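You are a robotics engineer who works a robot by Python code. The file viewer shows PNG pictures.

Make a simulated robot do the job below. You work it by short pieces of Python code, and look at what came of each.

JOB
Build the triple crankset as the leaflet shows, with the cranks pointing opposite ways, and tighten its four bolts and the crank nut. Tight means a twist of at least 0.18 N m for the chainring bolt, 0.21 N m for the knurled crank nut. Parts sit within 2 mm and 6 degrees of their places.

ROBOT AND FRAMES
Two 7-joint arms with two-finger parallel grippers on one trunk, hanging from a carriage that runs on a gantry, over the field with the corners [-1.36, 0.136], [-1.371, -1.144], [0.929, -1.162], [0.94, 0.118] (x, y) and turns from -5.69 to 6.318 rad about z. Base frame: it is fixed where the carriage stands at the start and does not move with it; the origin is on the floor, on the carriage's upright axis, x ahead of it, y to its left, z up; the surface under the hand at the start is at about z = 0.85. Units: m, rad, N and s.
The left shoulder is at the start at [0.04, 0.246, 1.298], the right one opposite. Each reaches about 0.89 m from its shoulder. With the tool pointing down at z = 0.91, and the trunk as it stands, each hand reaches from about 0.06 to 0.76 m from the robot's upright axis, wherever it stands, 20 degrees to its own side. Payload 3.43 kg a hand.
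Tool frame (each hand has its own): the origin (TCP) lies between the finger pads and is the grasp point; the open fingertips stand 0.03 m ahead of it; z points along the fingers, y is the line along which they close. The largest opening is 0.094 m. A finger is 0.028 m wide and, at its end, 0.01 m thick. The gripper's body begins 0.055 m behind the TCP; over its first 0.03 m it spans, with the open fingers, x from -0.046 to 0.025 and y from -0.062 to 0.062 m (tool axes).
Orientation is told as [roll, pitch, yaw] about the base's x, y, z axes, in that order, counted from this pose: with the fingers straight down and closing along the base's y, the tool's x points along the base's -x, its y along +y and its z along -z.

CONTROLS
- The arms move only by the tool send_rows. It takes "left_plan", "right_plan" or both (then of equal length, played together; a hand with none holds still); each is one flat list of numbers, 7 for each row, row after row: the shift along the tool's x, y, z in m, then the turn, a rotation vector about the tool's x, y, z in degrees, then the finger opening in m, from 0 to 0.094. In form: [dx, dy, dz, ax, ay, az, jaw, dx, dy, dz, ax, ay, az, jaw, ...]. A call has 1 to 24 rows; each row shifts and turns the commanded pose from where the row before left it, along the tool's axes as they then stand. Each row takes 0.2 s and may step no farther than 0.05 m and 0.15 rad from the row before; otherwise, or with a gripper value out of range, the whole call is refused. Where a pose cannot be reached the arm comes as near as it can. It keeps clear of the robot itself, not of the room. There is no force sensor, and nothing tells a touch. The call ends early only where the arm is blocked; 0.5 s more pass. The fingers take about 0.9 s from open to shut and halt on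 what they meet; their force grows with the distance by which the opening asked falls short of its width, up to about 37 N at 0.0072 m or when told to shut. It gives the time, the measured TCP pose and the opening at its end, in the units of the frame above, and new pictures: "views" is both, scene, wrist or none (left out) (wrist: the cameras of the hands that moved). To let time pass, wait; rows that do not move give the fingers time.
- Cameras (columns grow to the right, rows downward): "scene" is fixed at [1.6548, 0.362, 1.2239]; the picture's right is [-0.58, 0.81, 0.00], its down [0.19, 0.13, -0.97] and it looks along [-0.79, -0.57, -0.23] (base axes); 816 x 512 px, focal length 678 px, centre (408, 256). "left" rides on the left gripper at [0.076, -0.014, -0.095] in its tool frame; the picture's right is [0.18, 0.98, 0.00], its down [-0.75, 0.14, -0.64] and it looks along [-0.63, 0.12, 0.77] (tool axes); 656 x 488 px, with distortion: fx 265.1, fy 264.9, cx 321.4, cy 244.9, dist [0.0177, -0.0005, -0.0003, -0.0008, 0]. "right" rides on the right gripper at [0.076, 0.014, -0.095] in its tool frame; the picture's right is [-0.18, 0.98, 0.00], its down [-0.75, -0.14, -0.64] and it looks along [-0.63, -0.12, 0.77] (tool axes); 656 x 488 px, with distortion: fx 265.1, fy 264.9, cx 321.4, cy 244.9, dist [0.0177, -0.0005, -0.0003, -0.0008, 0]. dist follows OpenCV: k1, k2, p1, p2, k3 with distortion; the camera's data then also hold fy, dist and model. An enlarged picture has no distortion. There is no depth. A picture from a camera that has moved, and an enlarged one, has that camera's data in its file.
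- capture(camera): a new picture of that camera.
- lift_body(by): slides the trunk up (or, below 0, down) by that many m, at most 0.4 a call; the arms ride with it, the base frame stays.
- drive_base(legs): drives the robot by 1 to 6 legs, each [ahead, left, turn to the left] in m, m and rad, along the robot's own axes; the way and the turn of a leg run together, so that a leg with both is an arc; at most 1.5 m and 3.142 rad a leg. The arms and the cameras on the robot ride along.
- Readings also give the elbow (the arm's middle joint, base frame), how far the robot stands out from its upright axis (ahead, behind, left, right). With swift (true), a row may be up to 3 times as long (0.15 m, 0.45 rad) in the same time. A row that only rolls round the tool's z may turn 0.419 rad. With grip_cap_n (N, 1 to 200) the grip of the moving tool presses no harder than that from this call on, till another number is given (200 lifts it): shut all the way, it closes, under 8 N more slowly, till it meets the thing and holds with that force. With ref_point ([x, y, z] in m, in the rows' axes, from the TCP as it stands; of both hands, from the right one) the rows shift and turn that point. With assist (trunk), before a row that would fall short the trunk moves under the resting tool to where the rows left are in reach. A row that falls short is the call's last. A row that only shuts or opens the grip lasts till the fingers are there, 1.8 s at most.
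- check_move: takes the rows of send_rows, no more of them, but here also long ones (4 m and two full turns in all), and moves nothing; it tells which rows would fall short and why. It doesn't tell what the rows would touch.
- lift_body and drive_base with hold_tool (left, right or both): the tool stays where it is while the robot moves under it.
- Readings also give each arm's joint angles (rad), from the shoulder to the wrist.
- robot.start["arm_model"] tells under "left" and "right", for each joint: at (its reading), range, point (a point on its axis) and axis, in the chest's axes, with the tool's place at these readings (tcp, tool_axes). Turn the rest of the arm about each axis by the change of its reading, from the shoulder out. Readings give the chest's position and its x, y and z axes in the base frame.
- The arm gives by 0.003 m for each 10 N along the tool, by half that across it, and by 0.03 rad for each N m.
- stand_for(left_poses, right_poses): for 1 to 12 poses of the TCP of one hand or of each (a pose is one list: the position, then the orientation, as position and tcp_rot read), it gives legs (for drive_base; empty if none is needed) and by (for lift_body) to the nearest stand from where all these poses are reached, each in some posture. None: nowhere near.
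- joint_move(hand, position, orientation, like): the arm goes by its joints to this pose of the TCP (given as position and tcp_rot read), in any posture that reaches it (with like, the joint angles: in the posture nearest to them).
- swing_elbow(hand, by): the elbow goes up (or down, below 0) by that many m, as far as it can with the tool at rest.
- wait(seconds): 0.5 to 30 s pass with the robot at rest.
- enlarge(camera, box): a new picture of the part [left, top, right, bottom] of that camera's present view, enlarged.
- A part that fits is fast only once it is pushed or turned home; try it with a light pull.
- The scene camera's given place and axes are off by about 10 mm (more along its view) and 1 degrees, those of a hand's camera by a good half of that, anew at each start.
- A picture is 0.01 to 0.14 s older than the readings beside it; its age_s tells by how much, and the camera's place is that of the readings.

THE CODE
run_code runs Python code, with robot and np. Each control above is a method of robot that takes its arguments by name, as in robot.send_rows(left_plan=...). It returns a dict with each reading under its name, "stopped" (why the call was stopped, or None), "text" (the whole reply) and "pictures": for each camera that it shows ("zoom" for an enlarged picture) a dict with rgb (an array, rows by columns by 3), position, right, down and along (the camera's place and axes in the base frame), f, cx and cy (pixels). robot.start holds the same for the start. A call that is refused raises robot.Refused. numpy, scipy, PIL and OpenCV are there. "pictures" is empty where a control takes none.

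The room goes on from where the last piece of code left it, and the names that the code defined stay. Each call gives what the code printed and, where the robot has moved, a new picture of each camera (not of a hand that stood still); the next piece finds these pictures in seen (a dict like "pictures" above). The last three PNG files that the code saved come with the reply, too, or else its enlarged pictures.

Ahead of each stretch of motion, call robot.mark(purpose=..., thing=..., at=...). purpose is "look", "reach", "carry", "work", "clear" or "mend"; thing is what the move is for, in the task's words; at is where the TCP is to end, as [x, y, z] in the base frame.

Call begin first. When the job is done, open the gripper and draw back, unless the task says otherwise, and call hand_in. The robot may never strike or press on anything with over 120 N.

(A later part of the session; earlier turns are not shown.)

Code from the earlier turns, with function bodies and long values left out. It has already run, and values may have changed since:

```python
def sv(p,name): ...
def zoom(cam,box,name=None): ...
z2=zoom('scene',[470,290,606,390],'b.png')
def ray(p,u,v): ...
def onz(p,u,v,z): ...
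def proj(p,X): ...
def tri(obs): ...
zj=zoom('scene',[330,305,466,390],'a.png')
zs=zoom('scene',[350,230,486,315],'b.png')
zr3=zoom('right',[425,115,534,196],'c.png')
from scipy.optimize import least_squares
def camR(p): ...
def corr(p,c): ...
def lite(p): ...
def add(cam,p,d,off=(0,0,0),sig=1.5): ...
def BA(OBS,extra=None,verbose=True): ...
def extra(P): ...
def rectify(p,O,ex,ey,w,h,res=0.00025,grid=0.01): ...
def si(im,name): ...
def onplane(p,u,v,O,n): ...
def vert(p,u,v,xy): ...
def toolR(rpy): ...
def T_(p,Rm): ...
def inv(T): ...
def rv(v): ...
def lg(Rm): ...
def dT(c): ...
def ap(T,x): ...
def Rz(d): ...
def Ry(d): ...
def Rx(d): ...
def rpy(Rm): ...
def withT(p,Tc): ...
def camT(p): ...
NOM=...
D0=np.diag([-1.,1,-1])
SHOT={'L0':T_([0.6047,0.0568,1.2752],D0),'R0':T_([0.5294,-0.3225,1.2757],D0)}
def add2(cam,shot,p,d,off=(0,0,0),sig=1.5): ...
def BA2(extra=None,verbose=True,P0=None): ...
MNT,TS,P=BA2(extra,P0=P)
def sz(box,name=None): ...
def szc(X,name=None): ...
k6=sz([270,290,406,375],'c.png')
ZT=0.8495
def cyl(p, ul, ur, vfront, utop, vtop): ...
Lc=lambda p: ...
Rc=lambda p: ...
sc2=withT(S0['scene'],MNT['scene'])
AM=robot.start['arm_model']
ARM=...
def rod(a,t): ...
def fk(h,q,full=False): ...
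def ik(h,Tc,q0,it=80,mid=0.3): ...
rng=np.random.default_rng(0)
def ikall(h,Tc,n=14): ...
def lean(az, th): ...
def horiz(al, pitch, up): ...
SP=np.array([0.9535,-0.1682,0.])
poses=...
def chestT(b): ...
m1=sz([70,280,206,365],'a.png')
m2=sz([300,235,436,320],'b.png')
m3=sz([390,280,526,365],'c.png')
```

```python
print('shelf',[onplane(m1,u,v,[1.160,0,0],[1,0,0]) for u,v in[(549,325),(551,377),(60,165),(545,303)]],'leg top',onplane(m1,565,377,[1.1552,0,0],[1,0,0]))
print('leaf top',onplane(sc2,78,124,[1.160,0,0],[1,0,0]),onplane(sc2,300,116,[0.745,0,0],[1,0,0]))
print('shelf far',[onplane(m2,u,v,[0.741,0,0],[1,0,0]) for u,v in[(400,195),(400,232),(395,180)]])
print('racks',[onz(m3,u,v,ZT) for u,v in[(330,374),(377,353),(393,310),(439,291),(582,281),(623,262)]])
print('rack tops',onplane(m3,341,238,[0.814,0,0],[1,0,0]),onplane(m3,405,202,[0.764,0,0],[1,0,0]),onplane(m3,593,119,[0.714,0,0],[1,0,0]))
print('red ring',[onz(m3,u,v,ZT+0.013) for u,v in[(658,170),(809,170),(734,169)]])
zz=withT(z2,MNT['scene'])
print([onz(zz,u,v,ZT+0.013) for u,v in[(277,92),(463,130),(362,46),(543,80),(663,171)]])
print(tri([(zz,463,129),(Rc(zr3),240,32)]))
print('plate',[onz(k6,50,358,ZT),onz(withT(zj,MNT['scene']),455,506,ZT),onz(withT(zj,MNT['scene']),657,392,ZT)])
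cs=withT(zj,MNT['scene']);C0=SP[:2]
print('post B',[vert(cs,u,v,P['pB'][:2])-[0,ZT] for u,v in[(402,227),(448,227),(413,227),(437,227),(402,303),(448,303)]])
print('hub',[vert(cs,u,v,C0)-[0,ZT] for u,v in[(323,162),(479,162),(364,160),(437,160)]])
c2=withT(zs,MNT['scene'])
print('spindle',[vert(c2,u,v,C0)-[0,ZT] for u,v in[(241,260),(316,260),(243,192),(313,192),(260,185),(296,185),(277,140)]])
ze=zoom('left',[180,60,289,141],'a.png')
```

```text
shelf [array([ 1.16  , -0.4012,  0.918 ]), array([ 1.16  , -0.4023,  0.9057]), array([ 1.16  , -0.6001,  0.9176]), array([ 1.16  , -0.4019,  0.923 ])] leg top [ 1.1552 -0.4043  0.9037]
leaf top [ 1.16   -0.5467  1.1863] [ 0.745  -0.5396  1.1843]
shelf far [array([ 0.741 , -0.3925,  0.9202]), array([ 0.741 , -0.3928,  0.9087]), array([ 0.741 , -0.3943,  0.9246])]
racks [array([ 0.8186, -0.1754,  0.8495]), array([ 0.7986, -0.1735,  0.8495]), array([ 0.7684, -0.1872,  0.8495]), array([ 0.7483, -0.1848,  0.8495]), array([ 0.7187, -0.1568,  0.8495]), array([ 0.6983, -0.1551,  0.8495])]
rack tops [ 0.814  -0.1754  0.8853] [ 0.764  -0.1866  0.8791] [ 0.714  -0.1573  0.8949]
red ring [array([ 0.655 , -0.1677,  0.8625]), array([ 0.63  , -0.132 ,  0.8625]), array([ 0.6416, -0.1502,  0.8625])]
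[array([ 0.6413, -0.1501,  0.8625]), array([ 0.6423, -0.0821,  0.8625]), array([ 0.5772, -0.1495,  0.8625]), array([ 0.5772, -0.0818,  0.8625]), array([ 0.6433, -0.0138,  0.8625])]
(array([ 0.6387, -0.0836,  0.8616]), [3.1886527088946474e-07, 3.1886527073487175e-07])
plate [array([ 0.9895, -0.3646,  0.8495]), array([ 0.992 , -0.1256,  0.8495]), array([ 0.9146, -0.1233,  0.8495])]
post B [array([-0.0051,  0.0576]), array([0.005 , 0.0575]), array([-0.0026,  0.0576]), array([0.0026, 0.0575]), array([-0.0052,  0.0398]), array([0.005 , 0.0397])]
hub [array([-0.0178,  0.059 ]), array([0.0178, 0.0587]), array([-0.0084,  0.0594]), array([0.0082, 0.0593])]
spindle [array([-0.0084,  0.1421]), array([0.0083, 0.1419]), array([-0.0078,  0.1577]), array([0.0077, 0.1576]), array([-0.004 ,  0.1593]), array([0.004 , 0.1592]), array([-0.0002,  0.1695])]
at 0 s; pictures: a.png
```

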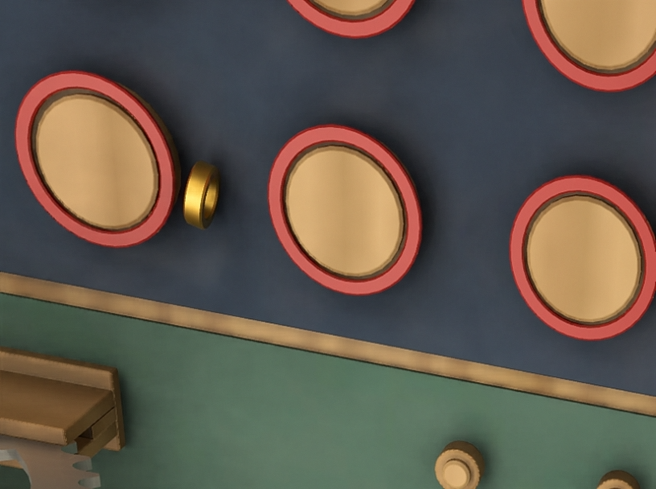

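```python
def sd_box(X,c,h,Rm=None):
    d=X-np.array(c)
    if Rm is not None:d=d@Rm
    q=np.abs(d)-np.array(h);return np.linalg.norm(np.maximum(q,0),axis=1)+np.minimum(q.max(1),0)
def sd_cyl(X,c,r,z0,z1):
    a=np.hypot(X[:,0]-c[0],X[:,1]-c[1])-r;b=np.maximum(ZT+z0-X[:,2],X[:,2]-ZT-z1)
    return np.hypot(np.maximum(a,0),np.maximum(b,0))+np.minimum(np.maximum(a,b),0)
def sd_disk(X,c,r):
    a=np.hypot(X[:,1]-c[1],X[:,2]-c[2])-r;b=np.abs(X[:,0]-c[0])-0.0016
    return np.hypot(np.maximum(a,0),np.maximum(b,0))+np.minimum(np.maximum(a,b),0)
W={}
def wc(n,c,r,z0,z1): W[n]=lambda X,c=tuple(c):sd_cyl(X,c,r,z0,z1)
def wb(n,lo,hi,Rm=None):
    lo=np.array(lo,float);hi=np.array(hi,float);W[n]=lambda X:sd_box(X,(lo+hi)/2+[0,0,ZT],(hi-lo)/2,Rm)
wb('table',[-1.2,-0.65,-0.05],[1.235,0.04,0])
RING={'big':(np.array([0.7078,-0.2313,0.9536]),0.100),'blue':(np.array([0.8078,-0.2319,0.9295]),0.076),'small':(np.array([0.7577,-0.2316,0.9138]),0.060)}
for n,(c,r) in RING.items(): W['ring_'+n]=lambda X,c=c,r=r:sd_disk(X,c,r)
for n,x,hw,ht in[('big',0.708,0.076,0.046),('small',0.758,0.046,0.030),('blue',0.808,0.058,0.036)]:
    wb('rack_'+n,[x-0.0065,-0.2315-hw,0],[x+0.0065,-0.2315+hw,ht]);wb('rackb_'+n,[x-0.0105,-0.2315-hw,0],[x+0.0105,-0.2315+hw,0.006])
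wb('plate',[0.912,-0.365,0],[0.992,-0.123,0.012]);wb('jcrank',[0.938,-0.355,0],[0.968,-0.168,0.034]);wb('clamp',[0.925,-0.322,0],[0.98,-0.305,0.042])
wc('spider',SP,0.048,0.03,0.040);wc('hub',SP,0.018,0,0.0592);wc('spindle',SP,0.0085,0,0.158);wc('thread',SP,0.004,0,0.170)
POST={'A':P['pA'].copy(),'B':P['pB'].copy(),'C':P['pC'].copy()};POST['D']=POST['A']+POST['C']-POST['B']
for k,v in POST.items(): wc('post'+k,v,0.005,0.04,0.0576)
for k in 'a1 a2 a3 a4 b1 b2 b3 b4'.split(): wc('peg'+k,P[k],0.0072,0,0.0082);wc('nub'+k,P[k],0.0045,0,0.0112)
for i in range(4): wc('tube%d'%i,(1.0743+0.0421*i,-0.004),0.006,0,0.0135)
OBJ={'sp1':(1.1178,-0.2304),'sp2':(0.9807,0.0031),'sp3':(0.9334,-0.0555),'sp4':(0.7766,-0.1104),'sp5':(0.7714,-0.0581),'sp6':(0.6421,-0.124),'sp7':(0.8668,-0.2034),'sp8':(0.8668,-0.2499),
 'b1':(1.1001,-0.1492),'b2':(0.8866,-0.0157),'b3':(0.8501,-0.0339),'b4':(1.1685,-0.0376),'cupA':(1.0393,-0.2303),'cupB':(1.0942,-0.0783),'sleeve':(0.9986,-0.0422),'nut':(0.8406,-0.3907),'key':(1.1085,-0.3344)}
for k,c in OBJ.items():
    if k[:2]=='sp': wc(k,c,0.0085,0,0.017 if k=='sp6' else 0.005)
    elif k[0]=='b': wc(k,c,0.0078,0,0.0165)
wc('cupA',OBJ['cupA'],0.022,0,0.02);wc('cupB',OBJ['cupB'],0.022,0,0.02);wc('sleeve',OBJ['sleeve'],0.013,0,0.044);wc('nut',OBJ['nut'],0.014,0,0.014)
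wc('keyholder',OBJ['key'],0.018,0,0.055);wc('keyshank',OBJ['key'],0.006,0,0.11);wb('keyhandle',[1.068,-0.343,0.106],[1.149,-0.326,0.127])
wb('crank',[1.176,-0.387,0],[1.211,-0.186,0.016])
for i,(x,y) in enumerate([(0.6405,-0.150),(0.640,-0.083),(0.642,-0.014),(0.577,-0.15),(0.577,-0.082),(0.577,-0.014)]): wc('red%d'%i,(x,y),0.0218,0,0.0125)
wb('shelf',[0.741,-0.60,0.055],[1.161,-0.394,0.075]);wb('legL',[0.744,-0.6,0],[0.755,-0.398,0.06]);wb('legR',[1.145,-0.6,0],[1.156,-0.401,0.06])
a=np.degrees(np.arctan2(0.145,0.262));W['leaflet']=lambda X:sd_box(X,[0.952,-0.4705,1.054],[0.21,0.003,0.151],Rx(a))
wb('cogs',[0.15,-0.42,0],[0.66,-0.22,0.15]);wc('hub2',(0.40,-0.12),0.05,0,0.18)
def boxpts(lo,hi,s):
    ax=[np.linspace(l,h,max(2,int(np.ceil((h-l)/s))+1)) for l,h in zip(lo,hi)]
    G=np.stack(np.meshgrid(*ax,indexing='ij'),-1);m=np.zeros(G.shape[:3],bool);m[[0,-1]]=True;m[:,[0,-1]]=True;m[:,:,[0,-1]]=True;return G[m]
TIP=boxpts([-0.014,0,0.003],[0.014,0.010,0.03],0.002);ROOT=boxpts([-0.0145,0,-0.054],[0.0145,0.0155,0.003],0.004)
BODY=np.vstack([boxpts([-0.025,-0.049,-0.105],[0.025,0.049,-0.055],0.005),boxpts([-0.046,-0.017,-0.098],[-0.02,0.017,-0.06],0.005)])
th=np.linspace(0,2*np.pi,36,endpoint=False)
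WR=np.array([[r*np.cos(t),r*np.sin(t),z] for z,r in[(-0.11,0.036),(-0.125,0.036),(-0.14,0.042),(-0.16,0.048),(-0.19,0.05),(-0.22,0.045)] for t in th])
CAMB={h:np.vstack([ap(NOM[h],boxpts([-0.022,-0.022,-0.025],[0.022,0.022,0.003],0.006)),boxpts([0.02,-0.02,-0.125],[0.075,0.02,-0.108],0.006)]) for h in('left','right')}
def gpts(h,w):
    f=np.vstack([TIP,ROOT])+[0,w/2,0];return {'fing':np.vstack([f,f*[1,-1,1]]),'body':BODY,'cam':CAMB[h],'wrist':WR}
def clear(h,T,w,skip=(),extra=None,lim=0.01):
    out=[];G=gpts(h,w)
    if extra is not None:G['held']=extra
    for g,pts in G.items():
        X=ap(T,pts);c=X.mean(0,keepdims=True);rad=np.linalg.norm(X-c,axis=1).max()
        for n,f in W.items():
            if n in skip or f(c)[0]>rad+lim:continue
            d=f(X).min()
            if d<lim:out.append((round(d*1000,1),g,n))
    return sorted(out)
def gp(pt,Rm,loc):
    # tool pose that puts the tool-frame point loc at pt
    return T_(np.array(pt)-Rm@np.array(loc),Rm)
SEED=np.array([1.3,0.5,-1.8,1.8,-1.0,-0.2,1.0])
def bestq(h,Tc):
    best=None
    for j7 in(1.0,-1.8,2.6):
        s=SEED.copy();s[6]=j7;q,e,m=ik(h,Tc,s,it=50)
        sc_=m if e<1e-3 else -e*10
        if best is None or sc_>best[1]:best=(q,sc_)
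    return best
poses['left']['nut']=poses['right'].pop('nut');poses['left'].pop('big-');poses['left'].pop('place-');poses['right'].pop('crank2')
poses['right']['key']=T_([1.108,-0.334,0.99],lean(-150,0));poses['right']['keyup']=T_([0.98,-0.195,1.07],lean(-90,0));poses['left']['bigup']=T_([0.708,-0.22,1.13],lean(90,8))
res=[]
for bx in(0.5,0.56,0.62):
  for by in(-0.15,-0.08,-0.02):
    for hd in(0,-15):
      for bz in(1.33,1.42):
        b=(bx,by,hd,bz);ms={n:bestq(h,inv(chestT(b))@T)[1] for h in poses for n,T in poses[h].items()}
        s=sorted(ms.items(),key=lambda a:a[1]);res.append((s[0][1],b,[(n,round(m,2)) for n,m in s[:4]]))
for r in sorted(res,key=lambda r:-r[0])[:10]:print(r[1],r[2])
```

```text
(0.56, -0.15, 0, 1.33) [('nut', np.float64(0.11)), ('bigup', np.float64(0.12)), ('sp6', np.float64(0.15)), ('big+', np.float64(0.15))]
(0.56, -0.15, 0, 1.42) [('b4', np.float64(0.1)), ('nut', np.float64(0.14)), ('big+', np.float64(0.15)), ('bigup', np.float64(0.16))]
(0.62, -0.15, 0, 1.33) [('big+', np.float64(0.01)), ('bigup', np.float64(0.07)), ('nut', np.float64(0.09)), ('sp5', np.float64(0.14))]
(0.62, -0.08, -15, 1.33) [('big+', np.float64(0.0)), ('bigup', np.float64(0.04)), ('nut', np.float64(0.09)), ('sp5', np.float64(0.13))]
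(0.62, -0.15, 0, 1.42) [('bigup', np.float64(-0.07)), ('big+', np.float64(-0.05)), ('nut', np.float64(0.18)), ('key', np.float64(0.33))]
(0.62, -0.08, -15, 1.42) [('bigup', np.float64(-0.09)), ('big+', np.float64(-0.08)), ('nut', np.float64(0.13)), ('crank', np.float64(0.21))]
(0.62, -0.15, -15, 1.42) [('bigup', np.float64(-0.14)), ('big+', np.float64(0.02)), ('crank', np.float64(0.07)), ('key', np.float64(0.32))]
(0.56, -0.15, -15, 1.33) [('crank', np.float64(-0.19)), ('bigup', np.float64(0.01)), ('big+', np.float64(0.04)), ('sp5', np.float64(0.11))]
(0.62, -0.15, -15, 1.33) [('bigup', np.float64(-0.31)), ('big+', np.float64(-0.23)), ('sp5', np.float64(0.1)), ('sp6', np.float64(0.17))]
(0.56, -0.08, -15, 1.42) [('crank', np.float64(-0.46)), ('nut', np.float64(0.13)), ('big+', np.float64(0.14)), ('bigup', np.float64(0.15))]
at 0 s; pictures: none, as the robot has not moved
```

```python
def locgrip(th,out=0.004,up=0.0003):
    # tool-frame point on the part's axis, 'up' below the pad's low corner and 'out' inward of it
    t=np.radians(th);u=np.array([-np.sin(t),0,-np.cos(t)]);o=np.array([np.cos(t),0,-np.sin(t)])
    return np.array([0.014,0,0.03])-out*o-up*u
B1=(0.50,-0.16,0,1.368)
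def test(h,name,pt,az,th,w,skip=(),loc=None,b=None):
    T=gp(pt,lean(az,th),locgrip(th) if loc is None else loc);q,m=bestq(h,inv(chestT(b or B1))@T)
    print(h,name,az,th,'m%.2f'%m,np.round(q,1),[c for c in clear(h,T,w,skip+('table',name))][:5])
for az in(-90,-80,-100):test('right','sp7',[*OBJ['sp7'],ZT],az,20,0.028)
wc('bigon',SP,0.1,0.040,0.043)
sk=('ring_big','sp7','bigon')
for az in(-135,-120,-110):
    for z in(0.0435,0.052): test('right','postD',[*POST['D'][:2],ZT+z],az,20,0.023,sk)
for az in(-45,-60):test('right','postA',[*POST['A'][:2],ZT+0.05],az,20,0.023,sk)
for az in(45,60):test('left','postB',[*POST['B'][:2],ZT+0.05],az,20,0.023,sk)
for az in(135,120):test('left','postC',[*POST['C'][:2],ZT+0.05],az,20,0.023,sk)
sk=('ring_big','sp7')
for az in(90,110,130):test('left','sp3',[*OBJ['sp3'],ZT],az,20,0.028,sk)
for az in(60,90,120):test('left','sp2',[*OBJ['sp2'],ZT],az,20,0.028,sk)
for az in(90,120,150):test('left','sp4',[*OBJ['sp4'],ZT],az,20,0.028,sk)
for az in(160,170,180,190,0,-10):test('left','sp5',[*OBJ['sp5'],ZT],az,20,0.024,sk)
for az in(-30,0,20,-60):test('right','sp1',[*OBJ['sp1'],ZT],az,20,0.028,sk)
for az in(-100,-120,-135):test('right','sp8',[*OBJ['sp8'],ZT],az,20,0.026,sk+('ring_blue',))
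```

```text
right sp7 -90 20 m0.59 [ 1.1  0.6 -1.8  1.8 -0.9 -0.3  1.1] [(np.float64(8.4), 'body', 'ring_blue')]
right sp7 -80 20 m0.57 [ 1.1  0.5 -1.8  1.8 -0.9 -0.2  0.9] [(np.float64(8.5), 'body', 'ring_blue')]
right sp7 -100 20 m0.61 [ 1.1  0.6 -1.7  1.8 -0.9 -0.4  1.2] [(np.float64(-1.4), 'body', 'ring_blue'), (np.float64(0.4), 'cam', 'ring_blue')]
right postD -135 20 m0.49 [ 1.2  0.5 -1.7  1.8 -1.  -0.6  1.9] [(np.float64(-1.3), 'cam', 'ring_blue'), (np.float64(1.3), 'fing', 'hub'), (np.float64(3.8), 'fing', 'spider'), (np.float64(8.1), 'body', 'spindle'), (np.float64(9.8), 'fing', 'jcrank')]
right postD -135 20 m0.48 [ 1.2  0.5 -1.7  1.8 -1.  -0.6  2. ] [(np.float64(-1.3), 'cam', 'ring_blue'), (np.float64(3.0), 'fing', 'hub'), (np.float64(8.1), 'body', 'spindle')]
right postD -120 20 m0.54 [ 1.2  0.5 -1.7  1.8 -0.9 -0.4  1.6] [(np.float64(-3.6), 'fing', 'hub'), (np.float64(3.8), 'fing', 'spider'), (np.float64(5.9), 'fing', 'spindle'), (np.float64(6.7), 'body', 'spindle'), (np.float64(9.8), 'fing', 'jcrank')]
right postD -120 20 m0.53 [ 1.2  0.5 -1.7  1.8 -0.9 -0.4  1.7] [(np.float64(1.3), 'fing', 'hub'), (np.float64(5.9), 'fing', 'spindle'), (np.float64(6.7), 'body', 'spindle')]
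right postD -110 20 m0.55 [ 1.2  0.5 -1.7  1.8 -0.9 -0.3  1.5] [(np.float64(-5.8), 'fing', 'hub'), (np.float64(3.6), 'fing', 'spindle'), (np.float64(3.8), 'fing', 'spider'), (np.float64(4.3), 'body', 'spindle'), (np.float64(8.1), 'fing', 'thread')]
right postD -110 20 m0.54 [ 1.2  0.5 -1.8  1.8 -0.9 -0.3  1.5] [(np.float64(0.6), 'fing', 'hub'), (np.float64(3.6), 'fing', 'spindle'), (np.float64(4.3), 'body', 'spindle'), (np.float64(8.1), 'fing', 'thread'), (np.float64(8.8), 'body', 'thread')]
right postA -45 20 m0.45 [ 1.4  0.2 -2.   1.3 -1.   0.3  0.3] [(np.float64(1.5), 'fing', 'hub'), (np.float64(8.1), 'body', 'spindle')]
right postA -60 20 m0.49 [ 1.4  0.3 -1.9  1.4 -1.   0.2  0.6] [(np.float64(-0.0), 'fing', 'hub'), (np.float64(6.1), 'fing', 'spindle'), (np.float64(6.9), 'body', 'spindle')]
left postB 45 20 m0.45 [ 1.4  0.2 -2.   1.2 -1.   0.3  0.3] [(np.float64(1.4), 'fing', 'hub'), (np.float64(8.1), 'body', 'spindle')]
left postB 60 20 m0.49 [ 1.4  0.3 -1.9  1.3 -1.   0.2  0.6] [(np.float64(-0.0), 'fing', 'hub'), (np.float64(5.9), 'fing', 'spindle'), (np.float64(6.7), 'body', 'spindle')]
left postC 135 20 m0.47 [ 1.2  0.4 -1.7  1.8 -1.  -0.6  2. ] [(np.float64(1.6), 'fing', 'hub'), (np.float64(8.1), 'body', 'spindle')]
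left postC 120 20 m0.52 [ 1.2  0.5 -1.7  1.8 -0.9 -0.4  1.7] [(np.float64(-0.0), 'fing', 'hub'), (np.float64(6.1), 'fing', 'spindle'), (np.float64(6.9), 'body', 'spindle')]
left sp3 90 20 m0.60 [ 1.2  0.6 -1.8  1.7 -0.9 -0.1  0.9] [(np.float64(1.1), 'fing', 'bigon')]
left sp3 110 20 m0.64 [ 1.1  0.7 -1.7  1.7 -0.8 -0.3  1.2] [(np.float64(1.1), 'fing', 'bigon')]
left sp3 130 20 m0.64 [ 1.1  0.7 -1.7  1.8 -0.8 -0.5  1.6] [(np.float64(-1.3), 'fing', 'bigon')]
left sp2 60 20 m0.50 [ 1.3  0.6 -1.9  1.3 -1.   0.2  0.3] [(np.float64(3.2), 'fing', 'sleeve')]
left sp2 90 20 m0.59 [ 1.2  0.7 -1.8  1.5 -0.9  0.   0.8] [(np.float64(10.0), 'fing', 'sleeve')]
left sp2 120 20 m0.66 [ 1.1  0.8 -1.7  1.6 -0.8 -0.3  1.2] []
left sp4 90 20 m0.48 [ 0.8  0.7 -1.6  2.  -1.  -0.6  1.1] []
left sp4 120 20 m0.41 [ 0.8  0.7 -1.6  2.1 -0.9 -0.8  1.5] []
left sp4 150 20 m0.39 [ 0.8  0.6 -1.6  2.1 -1.1 -1.1  2.2] []
left sp5 160 20 m0.34 [ 0.6  0.7 -1.4  2.2 -1.  -1.2  2.2] [(np.float64(-2.7), 'fing', 'nuba3'), (np.float64(-1.1), 'fing', 'pega3')]
left sp5 170 20 m0.16 [ 0.7  0.6 -1.5  2.1 -1.3 -1.2  2.7] [(np.float64(-1.8), 'fing', 'nuba3'), (np.float64(-0.4), 'fing', 'pega3'), (np.float64(9.5), 'fing', 'pega2')]
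left sp5 180 20 m0.24 [ 1.4  0.2 -2.3  2.1 -1.1 -0.9 -2.8] [(np.float64(0.8), 'fing', 'pega3'), (np.float64(1.7), 'fing', 'nuba3'), (np.float64(7.1), 'fing', 'pega2'), (np.float64(8.8), 'fing', 'nuba2')]
left sp5 190 20 m0.38 [-0.   0.5 -0.8  2.1 -0.9 -1.6  2. ] [(np.float64(3.6), 'fing', 'pega3'), (np.float64(4.8), 'fing', 'pega2'), (np.float64(5.9), 'fing', 'nuba3'), (np.float64(6.4), 'fing', 'nuba2')]
left sp5 0 20 m0.39 [ 1.3  0.4 -2.1  1.9 -1.1 -0.  -0.1] [(np.float64(-0.4), 'fing', 'pega2'), (np.float64(1.1), 'fing', 'nuba2')]
left sp5 -10 20 m0.37 [ 1.4  0.3 -2.1  1.8 -1.1  0.  -0.2] [(np.float64(2.3), 'fing', 'pega2'), (np.float64(4.8), 'fing', 'nuba2'), (np.float64(7.9), 'fing', 'pega3'), (np.float64(9.4), 'fing', 'nuba3')]
right sp1 -30 20 m-1.48 [ 1.3 -0.1 -2.6  0.3 -0.   1.3  0.6] []
right sp1 0 20 m-2.33 [ 1.2 -0.3 -2.6  0.  -0.   1.5  0.2] []
right sp1 20 20 m-0.44 [ 1.1 -0.3 -0.2  0.1  0.  -1.5  3. ] []
right sp1 -60 20 m-0.24 [ 1.3 -0.1 -2.6  0.3 -0.5  1.1  0.7] [(np.float64(-8.3), 'cam', 'keyhandle')]
right sp8 -100 20 m0.62 [ 1.1  0.7 -1.7  1.9 -0.8 -0.4  1.1] [(np.float64(-1.3), 'fing', 'bigon')]
right sp8 -120 20 m0.57 [ 0.9  0.7 -1.6  1.9 -0.9 -0.6  1.4] [(np.float64(2.3), 'fing', 'bigon')]
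right sp8 -135 20 m0.55 [ 0.9  0.7 -1.6  2.  -0.9 -0.7  1.7] [(np.float64(7.3), 'fing', 'bigon')]
at 0 s; pictures: none, as the robot has not moved
```

```python
def test(h,name,pt,az,th,w,skip=(),loc=None,b=None):
    T=gp(pt,lean(az,th),locgrip(th,0.0037) if loc is None else loc);q,m=bestq(h,inv(chestT(b or B1))@T)
    print(h,name,az,th,'m%.2f'%m,np.round(q,1),' '.join('%s:%s:%s'%c for c in clear(h,T,w,skip+('table',name))[:5]))
B1=(0.55,-0.16,0,1.36)
test('right','sp7',[*OBJ['sp7'],ZT],-85,24,0.028,('bigon',))
sk=('ring_big','sp7','bigon')
test('right','postD',[*POST['D'][:2],ZT+0.050],-125,24,0.023,sk)
test('right','postA',[*POST['A'][:2],ZT+0.05],-50,24,0.023,sk)
test('left','postB',[*POST['B'][:2],ZT+0.05],50,24,0.023,sk)
test('left','postC',[*POST['C'][:2],ZT+0.05],130,24,0.023,sk)
sk=('ring_big','sp7')
test('left','sp3',[*OBJ['sp3'],ZT],100,24,0.028,sk)
test('left','sp2',[*OBJ['sp2'],ZT],100,24,0.028,sk)
test('left','sp4',[*OBJ['sp4'],ZT],100,24,0.028,sk)
for az in(-10,-15):test('left','sp5',[*OBJ['sp5'],ZT],az,24,0.024,sk)
for az in(-30,-150,-170,-130):test('right','sp1',[*OBJ['sp1'],ZT],az,24,0.028,sk)
for az in(90,120):test('left','sp1',[*OBJ['sp1'],ZT],az,24,0.028,sk)
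test('right','sp8',[*OBJ['sp8'],ZT],-130,24,0.026,sk+('ring_blue',))
test('left','sp6',[*OBJ['sp6'],ZT],90,45,0.026,sk,locgrip(45,0,0.0045))
for n in('big+','place+','bigup'):
    print(n,bestq('left',inv(chestT(B1))@poses['left'][n]))
Tr=T_([0.867,-0.27,1.20],lean(-85,24));print(bestq('right',inv(chestT(B1))@Tr))
```

```text
right sp7 -85 24 m0.56 [ 1.   0.7 -1.7  1.9 -0.9 -0.4  0.9] 8.8:body:ring_blue
right postD -125 24 m0.49 [ 1.1  0.6 -1.6  2.  -0.9 -0.6  1.7] 1.7:fing:hub 2.9:cam:ring_blue 7.7:fing:spindle
right postA -50 24 m0.49 [ 1.4  0.4 -1.9  1.5 -1.   0.3  0.5] 2.4:fing:hub 9.6:fing:spindle
left postB 50 24 m0.49 [ 1.4  0.3 -1.9  1.5 -1.   0.3  0.5] 2.2:fing:hub 9.3:fing:spindle
left postC 130 24 m0.50 [ 1.1  0.5 -1.7  2.  -0.9 -0.7  1.9] 2.4:fing:hub 9.6:fing:spindle
left sp3 100 24 m0.63 [ 1.   0.8 -1.6  1.9 -0.8 -0.3  1. ] 5.3:fing:bigon
left sp2 100 24 m0.68 [ 1.1  0.9 -1.7  1.8 -0.8 -0.1  0.9] 
left sp4 100 24 m0.32 [ 0.7  0.8 -1.6  2.2 -0.8 -0.8  1.1] 
left sp5 -10 24 m0.37 [ 1.4  0.3 -2.1  1.9 -1.1  0.  -0.2] 3.1:fing:pega2 4.8:fing:nuba2 7.4:fing:pega3 8.7:fing:nuba3
left sp5 -15 24 m0.35 [ 1.4  0.3 -2.2  1.9 -1.1  0.  -0.2] 4.7:fing:pega2 6.4:fing:pega3 6.6:fing:nuba2 7.6:fing:nuba3
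right sp1 -30 24 m-0.46 [ 1.3 -0.2 -2.6  0.4 -0.7  1.2  0.1] 
right sp1 -150 24 m0.65 [ 1.1  0.4 -1.6  1.4 -0.8 -0.5  1.7] 
right sp1 -170 24 m0.55 [ 1.   0.4 -1.5  1.3 -0.9 -0.7  2.1] 
right sp1 -130 24 m0.69 [ 1.2  0.5 -1.7  1.3 -0.8 -0.3  1.4] 3.3:cam:keyhandle
left sp1 90 24 m0.36 [ 1.2 -0.  -1.8  0.7 -0.9  0.2  0.8] 
left sp1 120 24 m0.48 [ 1.1  0.1 -1.5  1.  -0.9 -0.3  1.2] 
right sp8 -130 24 m0.39 [ 0.8  0.8 -1.6  2.1 -0.7 -0.8  1.5] 7.8:fing:bigon
left sp6 90 45 m0.24 [ 0.1  1.  -1.5  2.3 -0.2 -0.5  0.2] 0.3:fing:red0 9.5:fing:red1
big+ (array([ 1.8661, -0.1986, -1.8027,  2.3483, -1.0807, -0.103 ,  2.511 ]), np.float64(0.16495742472834563))
place+ (array([ 0.4354,  0.8783, -1.2297,  1.5822, -0.2301,  0.71  , -1.0465]), np.float64(0.9310800819915557))
bigup (array([ 2.0628, -0.1363, -1.6668,  2.399 , -1.0218,  0.0914,  2.5732]), np.float64(0.11428591558778889))
(array([ 1.9332,  0.9331, -1.642 ,  2.4521, -1.1043,  0.3375,  1.5696]), np.float64(0.06119016979745995))
at 0 s; pictures: none, as the robot has not moved
```

```python
from scipy.spatial.transform import Slerp
LAST=dict(robot.start);LOG=[]
CMD={'left':SHOT['L0'].copy(),'right':SHOT['R0'].copy()};JAW={'left':0.094,'right':0.094}
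def meas(h,r=None):
    r=r or LAST;return T_(r[h+'_position'],toolR(r[h+'_tcp_rot']))
def chest(r=None):
    r=r or LAST;return T_(r['chest position'],camR(dict(zip(('right','down','along'),np.array(r['chest axes'])))))
def diff(A,B): # B relative to A, base axes: mm, deg
    return np.r_[(B[:3,3]-A[:3,3])*1000,np.degrees(lg(B[:3,:3]@A[:3,:3].T))].round(2)
def upd(r):
    LAST.update({k:v for k,v in r.items() if k!='pictures'});LOG.append(({k:v for k,v in r.items() if k!='pictures'},{h:CMD[h].copy() for h in CMD}))
    if r.get('stopped'):print('STOPPED',r['stopped'])
    return r
def status(hs=('left','right')):
    for h in hs: print(h,'pos',np.array(LAST[h+'_position']),'meas-cmd',diff(CMD[h],meas(h)),'w',LAST[h+'_width'],'q',np.round(LAST[h+'_joint angles'],2),'elb',LAST[h+'_elbow'])
    print('t',LAST['time'],'chest',LAST['chest position'],LAST['robot x, y, heading'])
Tr=T_([0.37,-0.09,1.17],lean(-85,24))
q,m=bestq('right',inv(chestT((0,0,0,1.36)))@Tr);print(q,m)
robot.mark(purpose='reach',thing='spacer beside the jig',at=[0.867,-0.205,0.88])
r=upd(robot.lift_body(by=0.062));print(r['text'])
try:
    r=upd(robot.joint_move(hand='right',position=list(Tr[:3,3]),orientation=list(rpy(Tr[:3,:3])),like=[float(a) for a in q]));print(r['text'])
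except robot.Refused as e: print('refused',e)
```

```text
[ 1.8525  0.8164 -1.7093  2.2556 -1.0782  0.2664  1.4428] 0.2576608615774334
time: 1.3
left_position: [0.6041, 0.0573, 1.3376]
left_tcp_rot: [-0.001, -0.001, -0.001]
left_width: 0.094
left_joint angles: [2.225, -0.243, -2.538, 0.726, -1.431, 1.23, 2.281]
left_elbow: [0.3124, 0.1475, 1.5366]
right_position: [0.5301, -0.3215, 1.337]
right_tcp_rot: [0.0, 0.001, 0.0]
right_width: 0.0939
right_joint angles: [2.37, -0.339, 2.138, 1.435, 1.461, 0.766, -2.489]
right_elbow: [0.2798, -0.1575, 1.5842]
trunk travel left (down, up): [-0.673, 0.108]
robot x, y, heading: [0.0026, 0.0002, 0.003]
stands out: [0.659, 0.094, 0.316, 0.419]
chest position: [-0.0003, 0.0008, 1.3605]
chest axes: [[1.0, 0.0, 0.0], [0.0, 1.0, 0.0], [0.0, 0.0, 1.0]]
refused it found no way there; nothing moved
at 1 s; pictures: scene, right, left
```

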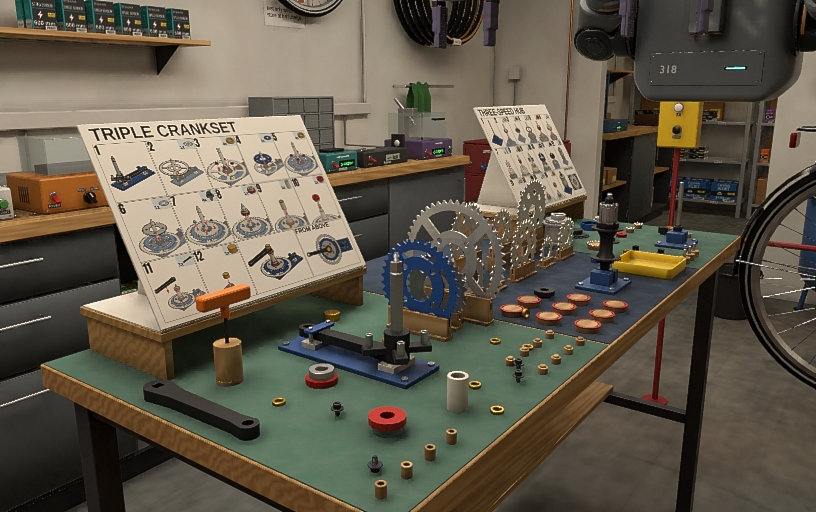

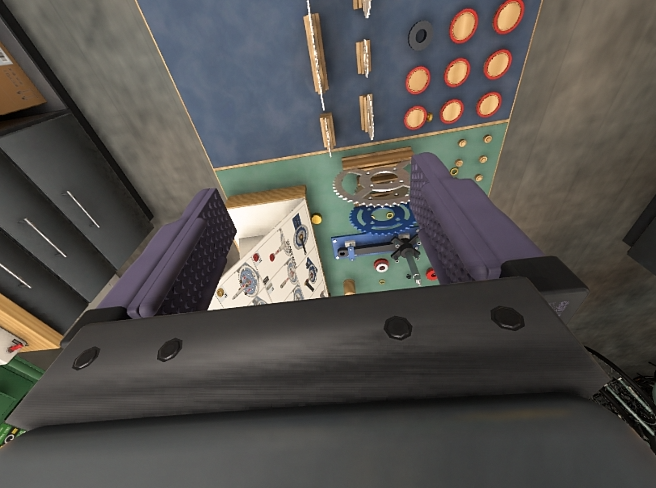

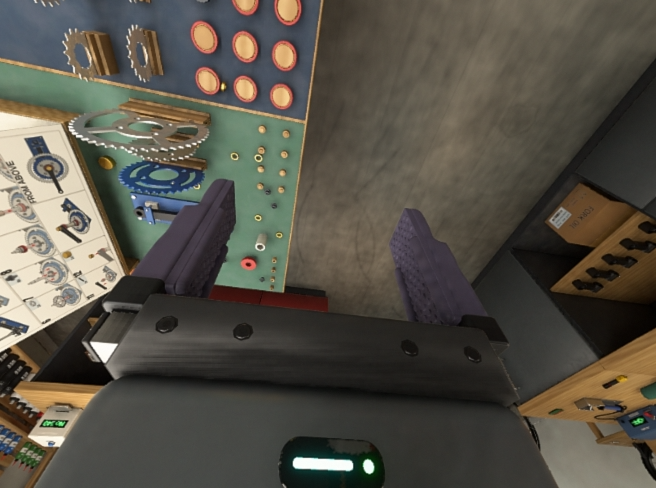

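```python
from scipy.optimize import minimize
CMD['left'][2,3]+=0.062;CMD['right'][2,3]+=0.062
q0=np.array(LAST['right_joint angles']);q1=q.copy();CH=chestT((0,0,0,1.36))
def seg(a,b,n=14):
    o=[fk('right',a+(b-a)*s,True) for s in np.linspace(0,1,n)]
    p=np.array([ap(CH,x[0][:3,3]) for x in o]);d=p[-1]-p[0];L=np.linalg.norm(d);s=np.clip((p-p[0])@d/max(L*L,1e-9),0,1)
    dev=np.linalg.norm(p-p[0]-s[:,None]*d,axis=1).max();sink=min(p[0,2],p[-1,2])-p[:,2].min()
    low=min(ap(CH,x[1][3:])[:,2].min() for x in o)
    return dev,sink,np.linalg.norm(np.diff(p,axis=0),axis=1).sum(),low,p
A=ARM['right']
def cost(qm):
    a=seg(q0,qm);b=seg(qm,q1);pm=a[4][-1];c=a[2]+b[2]
    for s in(a,b): c+=30*max(0,s[0]-0.16)+30*max(0,s[1]-0.03)+30*max(0,1.14-s[3])+30*max(0,1.16-s[4][:,2].min())+30*max(0,s[4][:,1].max()+0.05)+30*max(0,0.3-s[4][:,0].min())
    return c+0.02*(np.abs(qm-q0).sum()+np.abs(qm-q1).sum())
best=None
for i in range(8):
    x0=np.clip(np.array([1.2,0.1,0.1,1.2,0.1,-1.0,-0.5])+rng.normal(size=7)*0.4,A['lo']+.1,A['hi']-.1)
    s=minimize(cost,x0,bounds=list(zip(A['lo']+.1,A['hi']-.1)),method='Powell',options=dict(maxfev=1200))
    print(round(s.fun,3),s.x.round(2))
    if best is None or s.fun<best.fun:best=s
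qm=best.x
for s in(seg(q0,qm),seg(qm,q1)):print(s[:4],s[4])
print(CH@fk('right',qm))
```

```text
9.416 [ 2.13  0.54 -0.27  0.85  0.18 -1.79  1.44]
8.942 [ 2.3   0.66 -0.05  0.64 -0.49 -1.13  1.44]
7.495 [ 2.16  0.26  0.42  0.72 -1.37 -1.91  1.44]
7.61 [ 2.16  0.19  0.32  0.68 -1.37 -1.91  0.09]
8.543 [ 2.23  0.41 -0.11  0.79 -0.79 -1.91  1.44]
8.738 [ 1.94  0.53  0.44  0.99 -1.06 -1.7  -0.3 ]
10.181 [ 0.74  0.71  0.73  1.83 -1.37 -1.83 -0.06]
9.739 [ 2.04  0.77 -0.27  1.06 -0.17 -1.77  1.44]
(np.float64(0.23567366909913443), np.float64(0.0), np.float64(1.2030056627869627), np.float64(1.4712228709738069)) [[ 0.5297 -0.3218  1.3362]
 [ 0.5873 -0.4024  1.3782]
 [ 0.6237 -0.4935  1.4477]
 [ 0.6325 -0.5781  1.5416]
 [ 0.6152 -0.6393  1.6512]
 [ 0.5802 -0.6647  1.7634]
 [ 0.5404 -0.6507  1.8633]
 [ 0.5086 -0.6034  1.9376]
 [ 0.4934 -0.5369  1.9771]
 [ 0.4968 -0.4696  1.9791]
 [ 0.5144 -0.4185  1.9483]
 [ 0.537  -0.3952  1.8953]
 [ 0.555  -0.4029  1.8343]
 [ 0.5614 -0.4368  1.7795]]
(np.float64(0.24561079525670326), np.float64(0.0), np.float64(1.056986014916678), np.float64(1.2933374634367514)) [[ 0.5614 -0.4368  1.7795]
 [ 0.5487 -0.4393  1.8109]
 [ 0.5377 -0.4255  1.8396]
 [ 0.5314 -0.3949  1.8606]
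 [ 0.5318 -0.3492  1.8684]
 [ 0.5393 -0.2922  1.8576]
 [ 0.5525 -0.2296  1.824 ]
 [ 0.5674 -0.1683  1.7657]
 [ 0.5781 -0.115   1.6835]
 [ 0.5778 -0.0755  1.582 ]
 [ 0.56   -0.0534  1.469 ]
 [ 0.5197 -0.0499  1.3549]
 [ 0.4556 -0.0634  1.2515]
 [ 0.37   -0.09    1.17  ]]
[[-0.2594  0.3051  0.9163  0.5614]
 [ 0.5226  0.8422 -0.1325 -0.4368]
 [-0.8122  0.4445 -0.3779  1.7795]
 [ 0.      0.      0.      1.    ]]
at 1 s; pictures: none, as the robot has not moved
```

```python
GOAL=T_([0.85,-0.27,1.15],lean(-85,24))
def resid(x,n):
    Q=[q0]+list(x.reshape(n,7));r=[]
    for a,b in zip(Q[:-1],Q[1:]):
        s=seg(a,b,9);p=s[4]
        r+=[20*max(0,s[0]-0.13),20*max(0,s[1]-0.02),20*max(0,1.16-s[3])]+list(20*np.maximum(0,1.17-p[:,2]))+list(10*np.maximum(0,-0.46-p[:,1]))+list(10*np.maximum(0,p[:,1]+0.15))
        r+=list(3*np.diff(p,axis=0).ravel())+list(0.03*(b-a))
    T=CH@fk('right',Q[-1]);r+=list(1.0*(T[:3,3]-GOAL[:3,3]))+list(0.2*lg(T[:3,:3]@GOAL[:3,:3].T))+[5*max(0,Q[-1][2]+1.5),5*max(0,0.6-Q[-1][3])]
    return np.array(r)
SOL={}
for n in(1,2,3):
    qe=np.array([1.6,0.3,-1.6,0.7,-0.7,-0.3,1.2]);qmid=np.array([1.2,0,0.2,0.6,0,-1.0,-0.6])
    x0={1:qe,2:np.r_[qmid,qe],3:np.r_[(q0+qmid)/2,qmid,qe]}[n]
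    lo=np.tile(A['lo']+.08,n);hi=np.tile(A['hi']-.08,n)
    s=least_squares(resid,np.clip(x0,lo+1e-3,hi-1e-3),bounds=(lo,hi),args=(n,),max_nfev=60)
    Q=[q0]+list(s.x.reshape(n,7));SOL[n]=Q;print('n',n,s.cost)
    for a,b in zip(Q[:-1],Q[1:]):
        sg_=seg(a,b);T=CH@fk('right',b);print(b.round(2),np.round(sg_[:4],3),T[:3,3],T[:3,2])
```

```text
n 1 6.700955657474035
[ 1.   -0.31 -1.14  0.53  1.39 -0.86 -1.69] [0.267 0.    0.947 1.125] [ 0.7215 -0.0732  1.1552] [ 0.7773 -0.62   -0.1063]
n 2 0.12395409238559994
[ 1.46  0.03  1.46  0.67  1.39 -1.86 -2.44] [0.043 0.    0.277 1.242] [ 0.7287 -0.3145  1.2666] [0.5984 0.7903 0.1313]
[ 1.34  0.07 -1.5   0.6   1.39 -1.93 -2.39] [0.018 0.    0.097 1.234] [ 0.7165 -0.278   1.2142] [ 0.3144 -0.8154 -0.4861]
n 3 0.10237869404278349
[ 1.41 -0.26  1.41  1.26  1.39 -1.85 -1.58] [0.023 0.005 0.235 1.249] [ 0.7045 -0.3183  1.266 ] [0.796  0.5987 0.0891]
[ 1.37  0.3   1.28  0.15 -1.39 -1.73 -0.67] [0.054 0.    0.122 1.249] [ 0.7019 -0.2978  1.2284] [ 0.2826  0.821  -0.4961]
[ 1.63  0.25 -1.5   0.6  -1.26 -0.51  0.23] [0.058 0.    0.163 1.254] [ 0.7709 -0.282   1.1815] [ 0.4816 -0.3099 -0.8198]
at 1 s; pictures: none, as the robot has not moved
```

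```python
def resid(x,n):
    Q=[q0]+list(x.reshape(n,7));r=[]
    for a,b in zip(Q[:-1],Q[1:]):
        s=seg(a,b,7);p=s[4];Rs=[fk('right',a+(b-a)*t)[:3,:3] for t in np.linspace(0,1,7)]
        r+=[20*max(0,s[0]-0.13),20*max(0,s[1]-0.02),20*max(0,1.16-s[3])]+list(20*np.maximum(0,1.17-p[:,2]))+list(10*np.maximum(0,-0.44-p[:,1]))+list(10*np.maximum(0,p[:,1]+0.15))
        r+=list(3*np.diff(p,axis=0).ravel())+list(0.03*(b-a))+list(0.4*np.ravel([lg(u.T@v) for u,v in zip(Rs[:-1],Rs[1:])]))
    T=CH@fk('right',Q[-1]);r+=list(1.0*(T[:3,3]-GOAL[:3,3]))+list(0.4*lg(T[:3,:3]@GOAL[:3,:3].T))+[5*max(0,Q[-1][2]+1.6),5*max(0,0.6-Q[-1][3])]
    return np.array(r)
for n in(2,3):
    qe=np.array([1.6,0.3,-1.6,0.7,-0.7,-0.3,1.2]);qmid=np.array([1.2,0,0.2,0.6,0,-1.0,-0.6])
    x0={2:np.r_[qmid,qe],3:np.r_[[1.6,-0.2,1.3,0.6,1.0,-0.3,-1.5],qmid,qe]}[n]
    lo=np.tile(A['lo']+.08,n);hi=np.tile(A['hi']-.08,n)
    s=least_squares(resid,np.clip(x0,lo+1e-3,hi-1e-3),bounds=(lo,hi),args=(n,),max_nfev=60)
    Q=[q0]+list(s.x.reshape(n,7));SOL[n]=Q;print('n',n,s.cost)
    for a,b in zip(Q[:-1],Q[1:]):
        sg_=seg(a,b);T=CH@fk('right',b);print(b.round(2),np.round(sg_[:4],3),T[:3,3],T[:3,2],'clear',min([clear('right',CH@fk('right',a+(b-a)*t),0.094,lim=0.15)[:1] or [(150,)] for t in np.linspace(0,1,8)]))
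```

```text
n 2 0.40201181460092783
Traceback (most recent call last):
  File "code29", line 17, in <module>
    sg_=seg(a,b);T=CH@fk('right',b);print(b.round(2),np.round(sg_[:4],3),T[:3,3],T[:3,2],'clear',min([clear('right',CH@fk('right',a+(b-a)*t),0.094,lim=0.15)[:1] or [(150,)] for t in np.linspace(0,1,8)]))
                                                                                                      ~~~~~^^^^^^^^^^^^^^^^^^^^^^^^^^^^^^^^^^^^^^^^^^^^^^^^^
  File "code23", line 55, in clear
    if n in skip or f(c)[0]>rad+lim:continue
                    ~^^^
  File "code23", line 37, in <lambda>
    a=np.degrees(np.arctan2(0.145,0.262));W['leaflet']=lambda X:sd_box(X,[0.952,-0.4705,1.054],[0.21,0.003,0.151],Rx(a))
                                                                                                                  ~~^^^
ValueError: setting an array element with a sequence. The requested array has an inhomogeneous shape after 1 dimensions. The detected shape was (3,) + inhomogeneous part.
at 1 s; pictures: none, as the robot has not moved
```

```python
W['leaflet']=lambda X,Rm=Rx(28.96):sd_box(X,[0.952,-0.4705,1.054],[0.21,0.003,0.151],Rm)
for n in(2,3):
    x0={2:np.r_[qmid,qe],3:np.r_[[1.6,-0.2,1.3,0.6,1.0,-0.3,-1.5],qmid,qe]}[n]
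    lo=np.tile(A['lo']+.08,n);hi=np.tile(A['hi']-.08,n)
    s=least_squares(resid,np.clip(x0,lo+1e-3,hi-1e-3),bounds=(lo,hi),args=(n,),max_nfev=60)
    Q=[q0]+list(s.x.reshape(n,7));SOL[n]=Q;print('n',n,s.cost)
    for a,b in zip(Q[:-1],Q[1:]):
        sg_=seg(a,b);T=CH@fk('right',b);print(b.round(2),np.round(sg_[:4],3),T[:3,3],T[:3,2],'clear',min([clear('right',CH@fk('right',a+(b-a)*t),0.094,lim=0.15)[:1] or [(150,)] for t in np.linspace(0,1,8)]))
```

```text
n 2 0.40201181460092783
[ 1.48 -0.06  1.12  0.74  1.39 -1.37 -2.87] [0.091 0.    0.325 1.3  ] [ 0.7468 -0.3239  1.2266] [ 0.6092  0.5791 -0.5417] clear [(np.float64(120.8), 'cam', 'leaflet')]
[ 1.28  0.   -1.59  0.6   1.39 -1.93 -2.07] [0.068 0.    0.229 1.186] [ 0.7059 -0.2289  1.17  ] [ 0.357  -0.818  -0.4509] clear [(np.float64(74.1), 'fing', 'ring_big')]
n 3 0.21392039024596887
[ 1.35 -0.13  1.15  1.07  1.39 -1.73 -2.65] [0.056 0.    0.276 1.268] [ 0.7183 -0.3472  1.2367] [ 0.7483  0.6207 -0.2341] clear [(np.float64(107.4), 'fing', 'leaflet')]
[ 1.39  0.28  0.66  0.28 -1.39 -1.56 -0.24] [0.064 0.    0.165 1.268] [ 0.7174 -0.3202  1.2093] [ 0.2958  0.4901 -0.82  ] clear [(np.float64(86.7), 'cam', 'leaflet')]
[ 1.68  0.42 -1.6   0.59 -1.3   0.25  0.27] [0.09  0.    0.216 1.296] [ 0.7277 -0.2877  1.1722] [ 0.2999  0.2674 -0.9157] clear [(np.float64(83.4), 'fing', 'ring_big')]
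at 1 s; pictures: none, as the robot has not moved
```

```python
def ikfix(h,Tc,q0_,j,val):
    A_=ARM[h];idx=[i for i in range(7) if i!=j]
    def f(x):
        q=np.zeros(7);q[idx]=x;q[j]=val;T=fk(h,q);return np.r_[Tc[:3,3]-T[:3,3],0.3*lg(Tc[:3,:3]@T[:3,:3].T)]
    s=least_squares(f,np.array(q0_)[idx]);q=np.zeros(7);q[idx]=s.x;q[j]=val;return q,np.linalg.norm(s.fun)
TM=T_([0.76,-0.29,1.19],Ry(-35)@lean(-130,0));print(TM)
qq=np.array([1.2,0,0.,0.6,0,-1.0,-0.6]);SW={}
for rngs in(np.arange(0,2.01,0.4),np.arange(0,-2.01,-0.4)):
    qq=np.array([1.2,0,0.,0.6,0,-1.0,-0.6])
    for v in rngs:
        qq,e=ikfix('right',inv(CH)@TM,qq,2,v);SW[round(v,1)]=qq
for k in sorted(SW):print(k,SW[k].round(2),np.round(seg(q0,SW[k])[:4],3),np.round(seg(SW[k],SW[-1.6])[:4],3))
```

```text
[[-0.5265 -0.6275  0.5736  0.76  ]
 [-0.766   0.6428  0.     -0.29  ]
 [-0.3687 -0.4394 -0.8192  1.19  ]
 [ 0.      0.      0.      1.    ]]
-2.0 [ 1.49  0.17 -2.    0.19  2.41 -3.42 -2.13] [0.331 0.    0.974 1.29 ] [0.002 0.    0.006 1.284]
-1.6 [ 1.45  0.17 -1.6   0.23  2.34 -3.11 -2.38] [0.299 0.    0.868 1.284] [0.    0.    0.    1.284]
-1.2 [ 1.41  0.15 -1.2   0.29  2.32 -2.78 -2.59] [0.262 0.    0.752 1.291] [0.002 0.    0.004 1.284]
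-0.8 [ 1.38  0.12 -0.8   0.37  2.35 -2.45 -2.84] [0.217 0.    0.623 1.303] [0.008 0.    0.019 1.284]
-0.4 [ 1.37  0.07 -0.4   0.39  2.54 -2.18 -3.23] [0.16  0.    0.485 1.302] [0.022 0.    0.053 1.284]
0.0 [ 0.97 -0.02  0.    1.16  0.61 -1.51 -1.48] [0.32  0.    0.824 1.193] [0.113 0.053 0.249 1.193]
0.4 [ 1.19 -0.22  0.4   0.93  1.22 -1.15 -2.3 ] [0.183 0.    0.492 1.264] [0.096 0.004 0.226 1.264]
0.8 [ 1.35 -0.33  0.8   0.9   1.27 -0.83 -2.57] [0.123 0.    0.386 1.301] [0.112 0.    0.264 1.284]
1.2 [ 1.5  -0.38  1.2   0.93  1.22 -0.53 -2.77] [0.078 0.    0.326 1.301] [0.142 0.    0.335 1.284]
1.6 [ 1.68 -0.4   1.6   0.98  1.11 -0.25 -2.97] [0.044 0.    0.293 1.301] [0.183 0.    0.435 1.284]
2.0 [ 1.85 -0.36  2.    1.05  0.95 -0.01 -3.19] [0.019 0.    0.278 1.301] [0.234 0.    0.562 1.284]
at 1 s; pictures: none, as the robot has not moved
```

```python
TM=T_([0.80,-0.29,1.19],Ry(-55)@lean(-170,0));print(TM)
SW={}
for rngs in(np.arange(0,2.01,0.2),np.arange(0,-2.01,-0.2)):
    qq=np.array([1.2,0,0.,0.6,0,-0.8,0.])
    for v in rngs:
        qq,e=ikfix('right',inv(CH)@TM,qq,2,v);SW[round(v,1)]=qq
for k in sorted(SW)[::2]:print(k,SW[k].round(2),np.round(seg(q0,SW[k])[:4],3),np.round(seg(SW[k],SW[-1.6])[:4],3))
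TE=T_([0.72,-0.28,1.16],Ry(-12)@lean(-95,15));qe,e=ikfix('right',inv(CH)@TE,np.array([1.6,0.3,-1.6,0.7,-0.9,-0.3,1.2]),2,-1.7);print(qe,e)
for k in(0.8,0.4,0.0,-0.4):print(k,np.round(seg(SW[k],qe)[:4],3))
```

```text
[[-0.5649 -0.0996  0.8192  0.8   ]
 [-0.1736  0.9848  0.     -0.29  ]
 [-0.8067 -0.1422 -0.5736  1.19  ]
 [ 0.      0.      0.      1.    ]]
-2.0 [ 1.77  0.61 -2.    1.18 -0.54 -0.27  1.96] [0.796 0.    2.594 1.267] [0.006 0.    0.013 1.267]
-1.6 [ 1.56  0.65 -1.6   1.16 -0.64 -0.4   1.71] [0.745 0.    2.398 1.267] [0.    0.    0.    1.267]
-1.2 [ 1.35  0.64 -1.2   1.14 -0.71 -0.54  1.46] [0.685 0.    2.169 1.267] [0.006 0.    0.013 1.267]
-0.8 [ 1.15  0.57 -0.8   1.14 -0.72 -0.71  1.17] [0.616 0.    1.903 1.258] [0.027 0.    0.055 1.258]
-0.4 [ 0.97  0.41 -0.4   1.16 -0.64 -0.9   0.78] [0.535 0.    1.589 1.206] [0.071 0.    0.146 1.206]
0.0 [ 0.85  0.13  0.    1.21 -0.28 -1.08  0.09] [0.424 0.    1.168 1.161] [0.164 0.    0.345 1.161]
0.4 [ 0.94 -0.24  0.4   1.2   0.42 -1.04 -0.96] [0.271 0.    0.695 1.186] [0.316 0.    0.709 1.186]
0.8 [ 1.14 -0.42  0.8   1.15  0.67 -0.86 -1.51] [0.172 0.    0.492 1.246] [0.437 0.    1.023 1.246]
1.2 [ 1.35 -0.49  1.2   1.14  0.72 -0.68 -1.87] [0.109 0.    0.395 1.267] [0.543 0.    1.312 1.267]
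1.6 [ 1.57 -0.5   1.6   1.15  0.7  -0.51 -2.16] [0.063 0.    0.342 1.267] [0.641 0.    1.592 1.267]
2.0 [ 1.77 -0.44  2.    1.16  0.61 -0.35 -2.44] [0.029 0.    0.317 1.267] [0.731 0.    1.865 1.267]
[ 1.6746  0.2507 -1.7     0.2931 -1.3864  0.3771  0.1549] 0.00011827158614205635
0.8 [0.445 0.    1.119 1.246]
0.4 [0.349 0.009 0.851 1.186]
0.0 [0.227 0.045 0.521 1.161]
-0.4 [0.138 0.063 0.319 1.206]
at 1 s; pictures: none, as the robot has not moved
```

```python
for xx in(0.87,0.89):
    TM=T_([xx,-0.28,1.20],Ry(-55)@lean(-170,0))
    SW={}
    for rngs in(np.arange(0,2.01,0.2),np.arange(0,-2.01,-0.2)):
        qq=np.array([1.2,0,0.,0.6,0,-0.8,0.])
        for v in rngs:
            qq,e=ikfix('right',inv(CH)@TM,qq,2,v);SW[round(v,1)]=qq
    for k in sorted(SW)[::2]:print(k,SW[k].round(2),np.round(seg(q0,SW[k])[:4],3),np.round(seg(SW[k],SW[-1.6])[:4],3))
```

```text
-2.0 [ 1.68  0.31 -2.    0.62 -0.52 -0.02  1.88] [0.734 0.    2.389 1.277] [0.004 0.    0.009 1.277]
-1.6 [ 1.57  0.34 -1.6   0.57 -0.61 -0.18  1.55] [0.689 0.    2.191 1.277] [0.    0.    0.    1.277]
-1.2 [ 1.46  0.34 -1.2   0.56 -0.63 -0.36  1.23] [0.637 0.    1.968 1.277] [0.005 0.    0.009 1.277]
-0.8 [ 1.33  0.31 -0.8   0.59 -0.58 -0.56  0.89] [0.576 0.    1.718 1.277] [0.02  0.    0.041 1.277]
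-0.4 [ 1.21  0.23 -0.4   0.65 -0.43 -0.75  0.47] [0.502 0.    1.429 1.269] [0.055 0.    0.113 1.269]
0.0 [ 1.12  0.07  0.    0.72 -0.1  -0.88 -0.11] [0.407 0.    1.087 1.242] [0.119 0.    0.255 1.242]
0.4 [ 1.18 -0.12  0.4   0.69  0.29 -0.83 -0.76] [0.294 0.    0.777 1.259] [0.206 0.    0.458 1.259]
0.8 [ 1.32 -0.22  0.8   0.62  0.52 -0.66 -1.25] [0.209 0.    0.598 1.277] [0.285 0.    0.659 1.277]
1.2 [ 1.45 -0.24  1.2   0.57  0.62 -0.45 -1.62] [0.146 0.    0.494 1.277] [0.355 0.    0.849 1.277]
1.6 [ 1.57 -0.23  1.6   0.56  0.63 -0.25 -1.96] [0.094 0.    0.428 1.277] [0.422 0.    1.043 1.277]
2.0 [ 1.68 -0.2   2.    0.6   0.57 -0.08 -2.3 ] [0.05  0.    0.388 1.277] [0.49  0.    1.248 1.277]
-2.0 [ 1.59  0.11 -2.    0.19 -0.52  0.17  1.79] [0.679 0.    2.202 1.277] [0.001 0.    0.003 1.276]
-1.6 [ 1.56  0.14 -1.6   0.18 -0.59 -0.02  1.44] [0.65  0.    2.047 1.277] [0.    0.    0.    1.277]
-1.2 [ 1.52  0.15 -1.2   0.17 -0.58 -0.21  1.1 ] [0.61  0.    1.853 1.277] [0.002 0.    0.004 1.277]
-0.8 [ 1.48  0.14 -0.8   0.16 -0.5  -0.4   0.73] [0.559 0.    1.627 1.277] [0.01  0.    0.021 1.277]
-0.4 [ 1.36  0.15 -0.4   0.32 -0.35 -0.61  0.35] [0.496 0.    1.381 1.277] [0.033 0.    0.07  1.272]
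0.0 [ 1.28  0.06  0.    0.43 -0.08 -0.74 -0.14] [0.41  0.    1.088 1.277] [0.079 0.    0.171 1.274]
0.4 [ 1.33 -0.05  0.4   0.38  0.24 -0.69 -0.69] [0.315 0.    0.829 1.277] [0.128 0.    0.289 1.277]
0.8 [ 1.47 -0.04  0.8   0.16  0.44 -0.47 -1.1 ] [0.252 0.    0.688 1.277] [0.156 0.    0.369 1.277]
1.2 [ 1.52 -0.05  1.2   0.16  0.56 -0.29 -1.49] [0.183 0.    0.562 1.277] [0.201 0.    0.492 1.277]
1.6 [ 1.56 -0.04  1.6   0.17  0.59 -0.1  -1.85] [0.122 0.    0.474 1.277] [0.24  0.    0.613 1.277]
2.0 [ 1.59 -0.01  2.    0.19  0.56  0.1  -2.2 ] [0.067 0.    0.416 1.277] [0.274 0.    0.725 1.277]
at 1 s; pictures: none, as the robot has not moved
```

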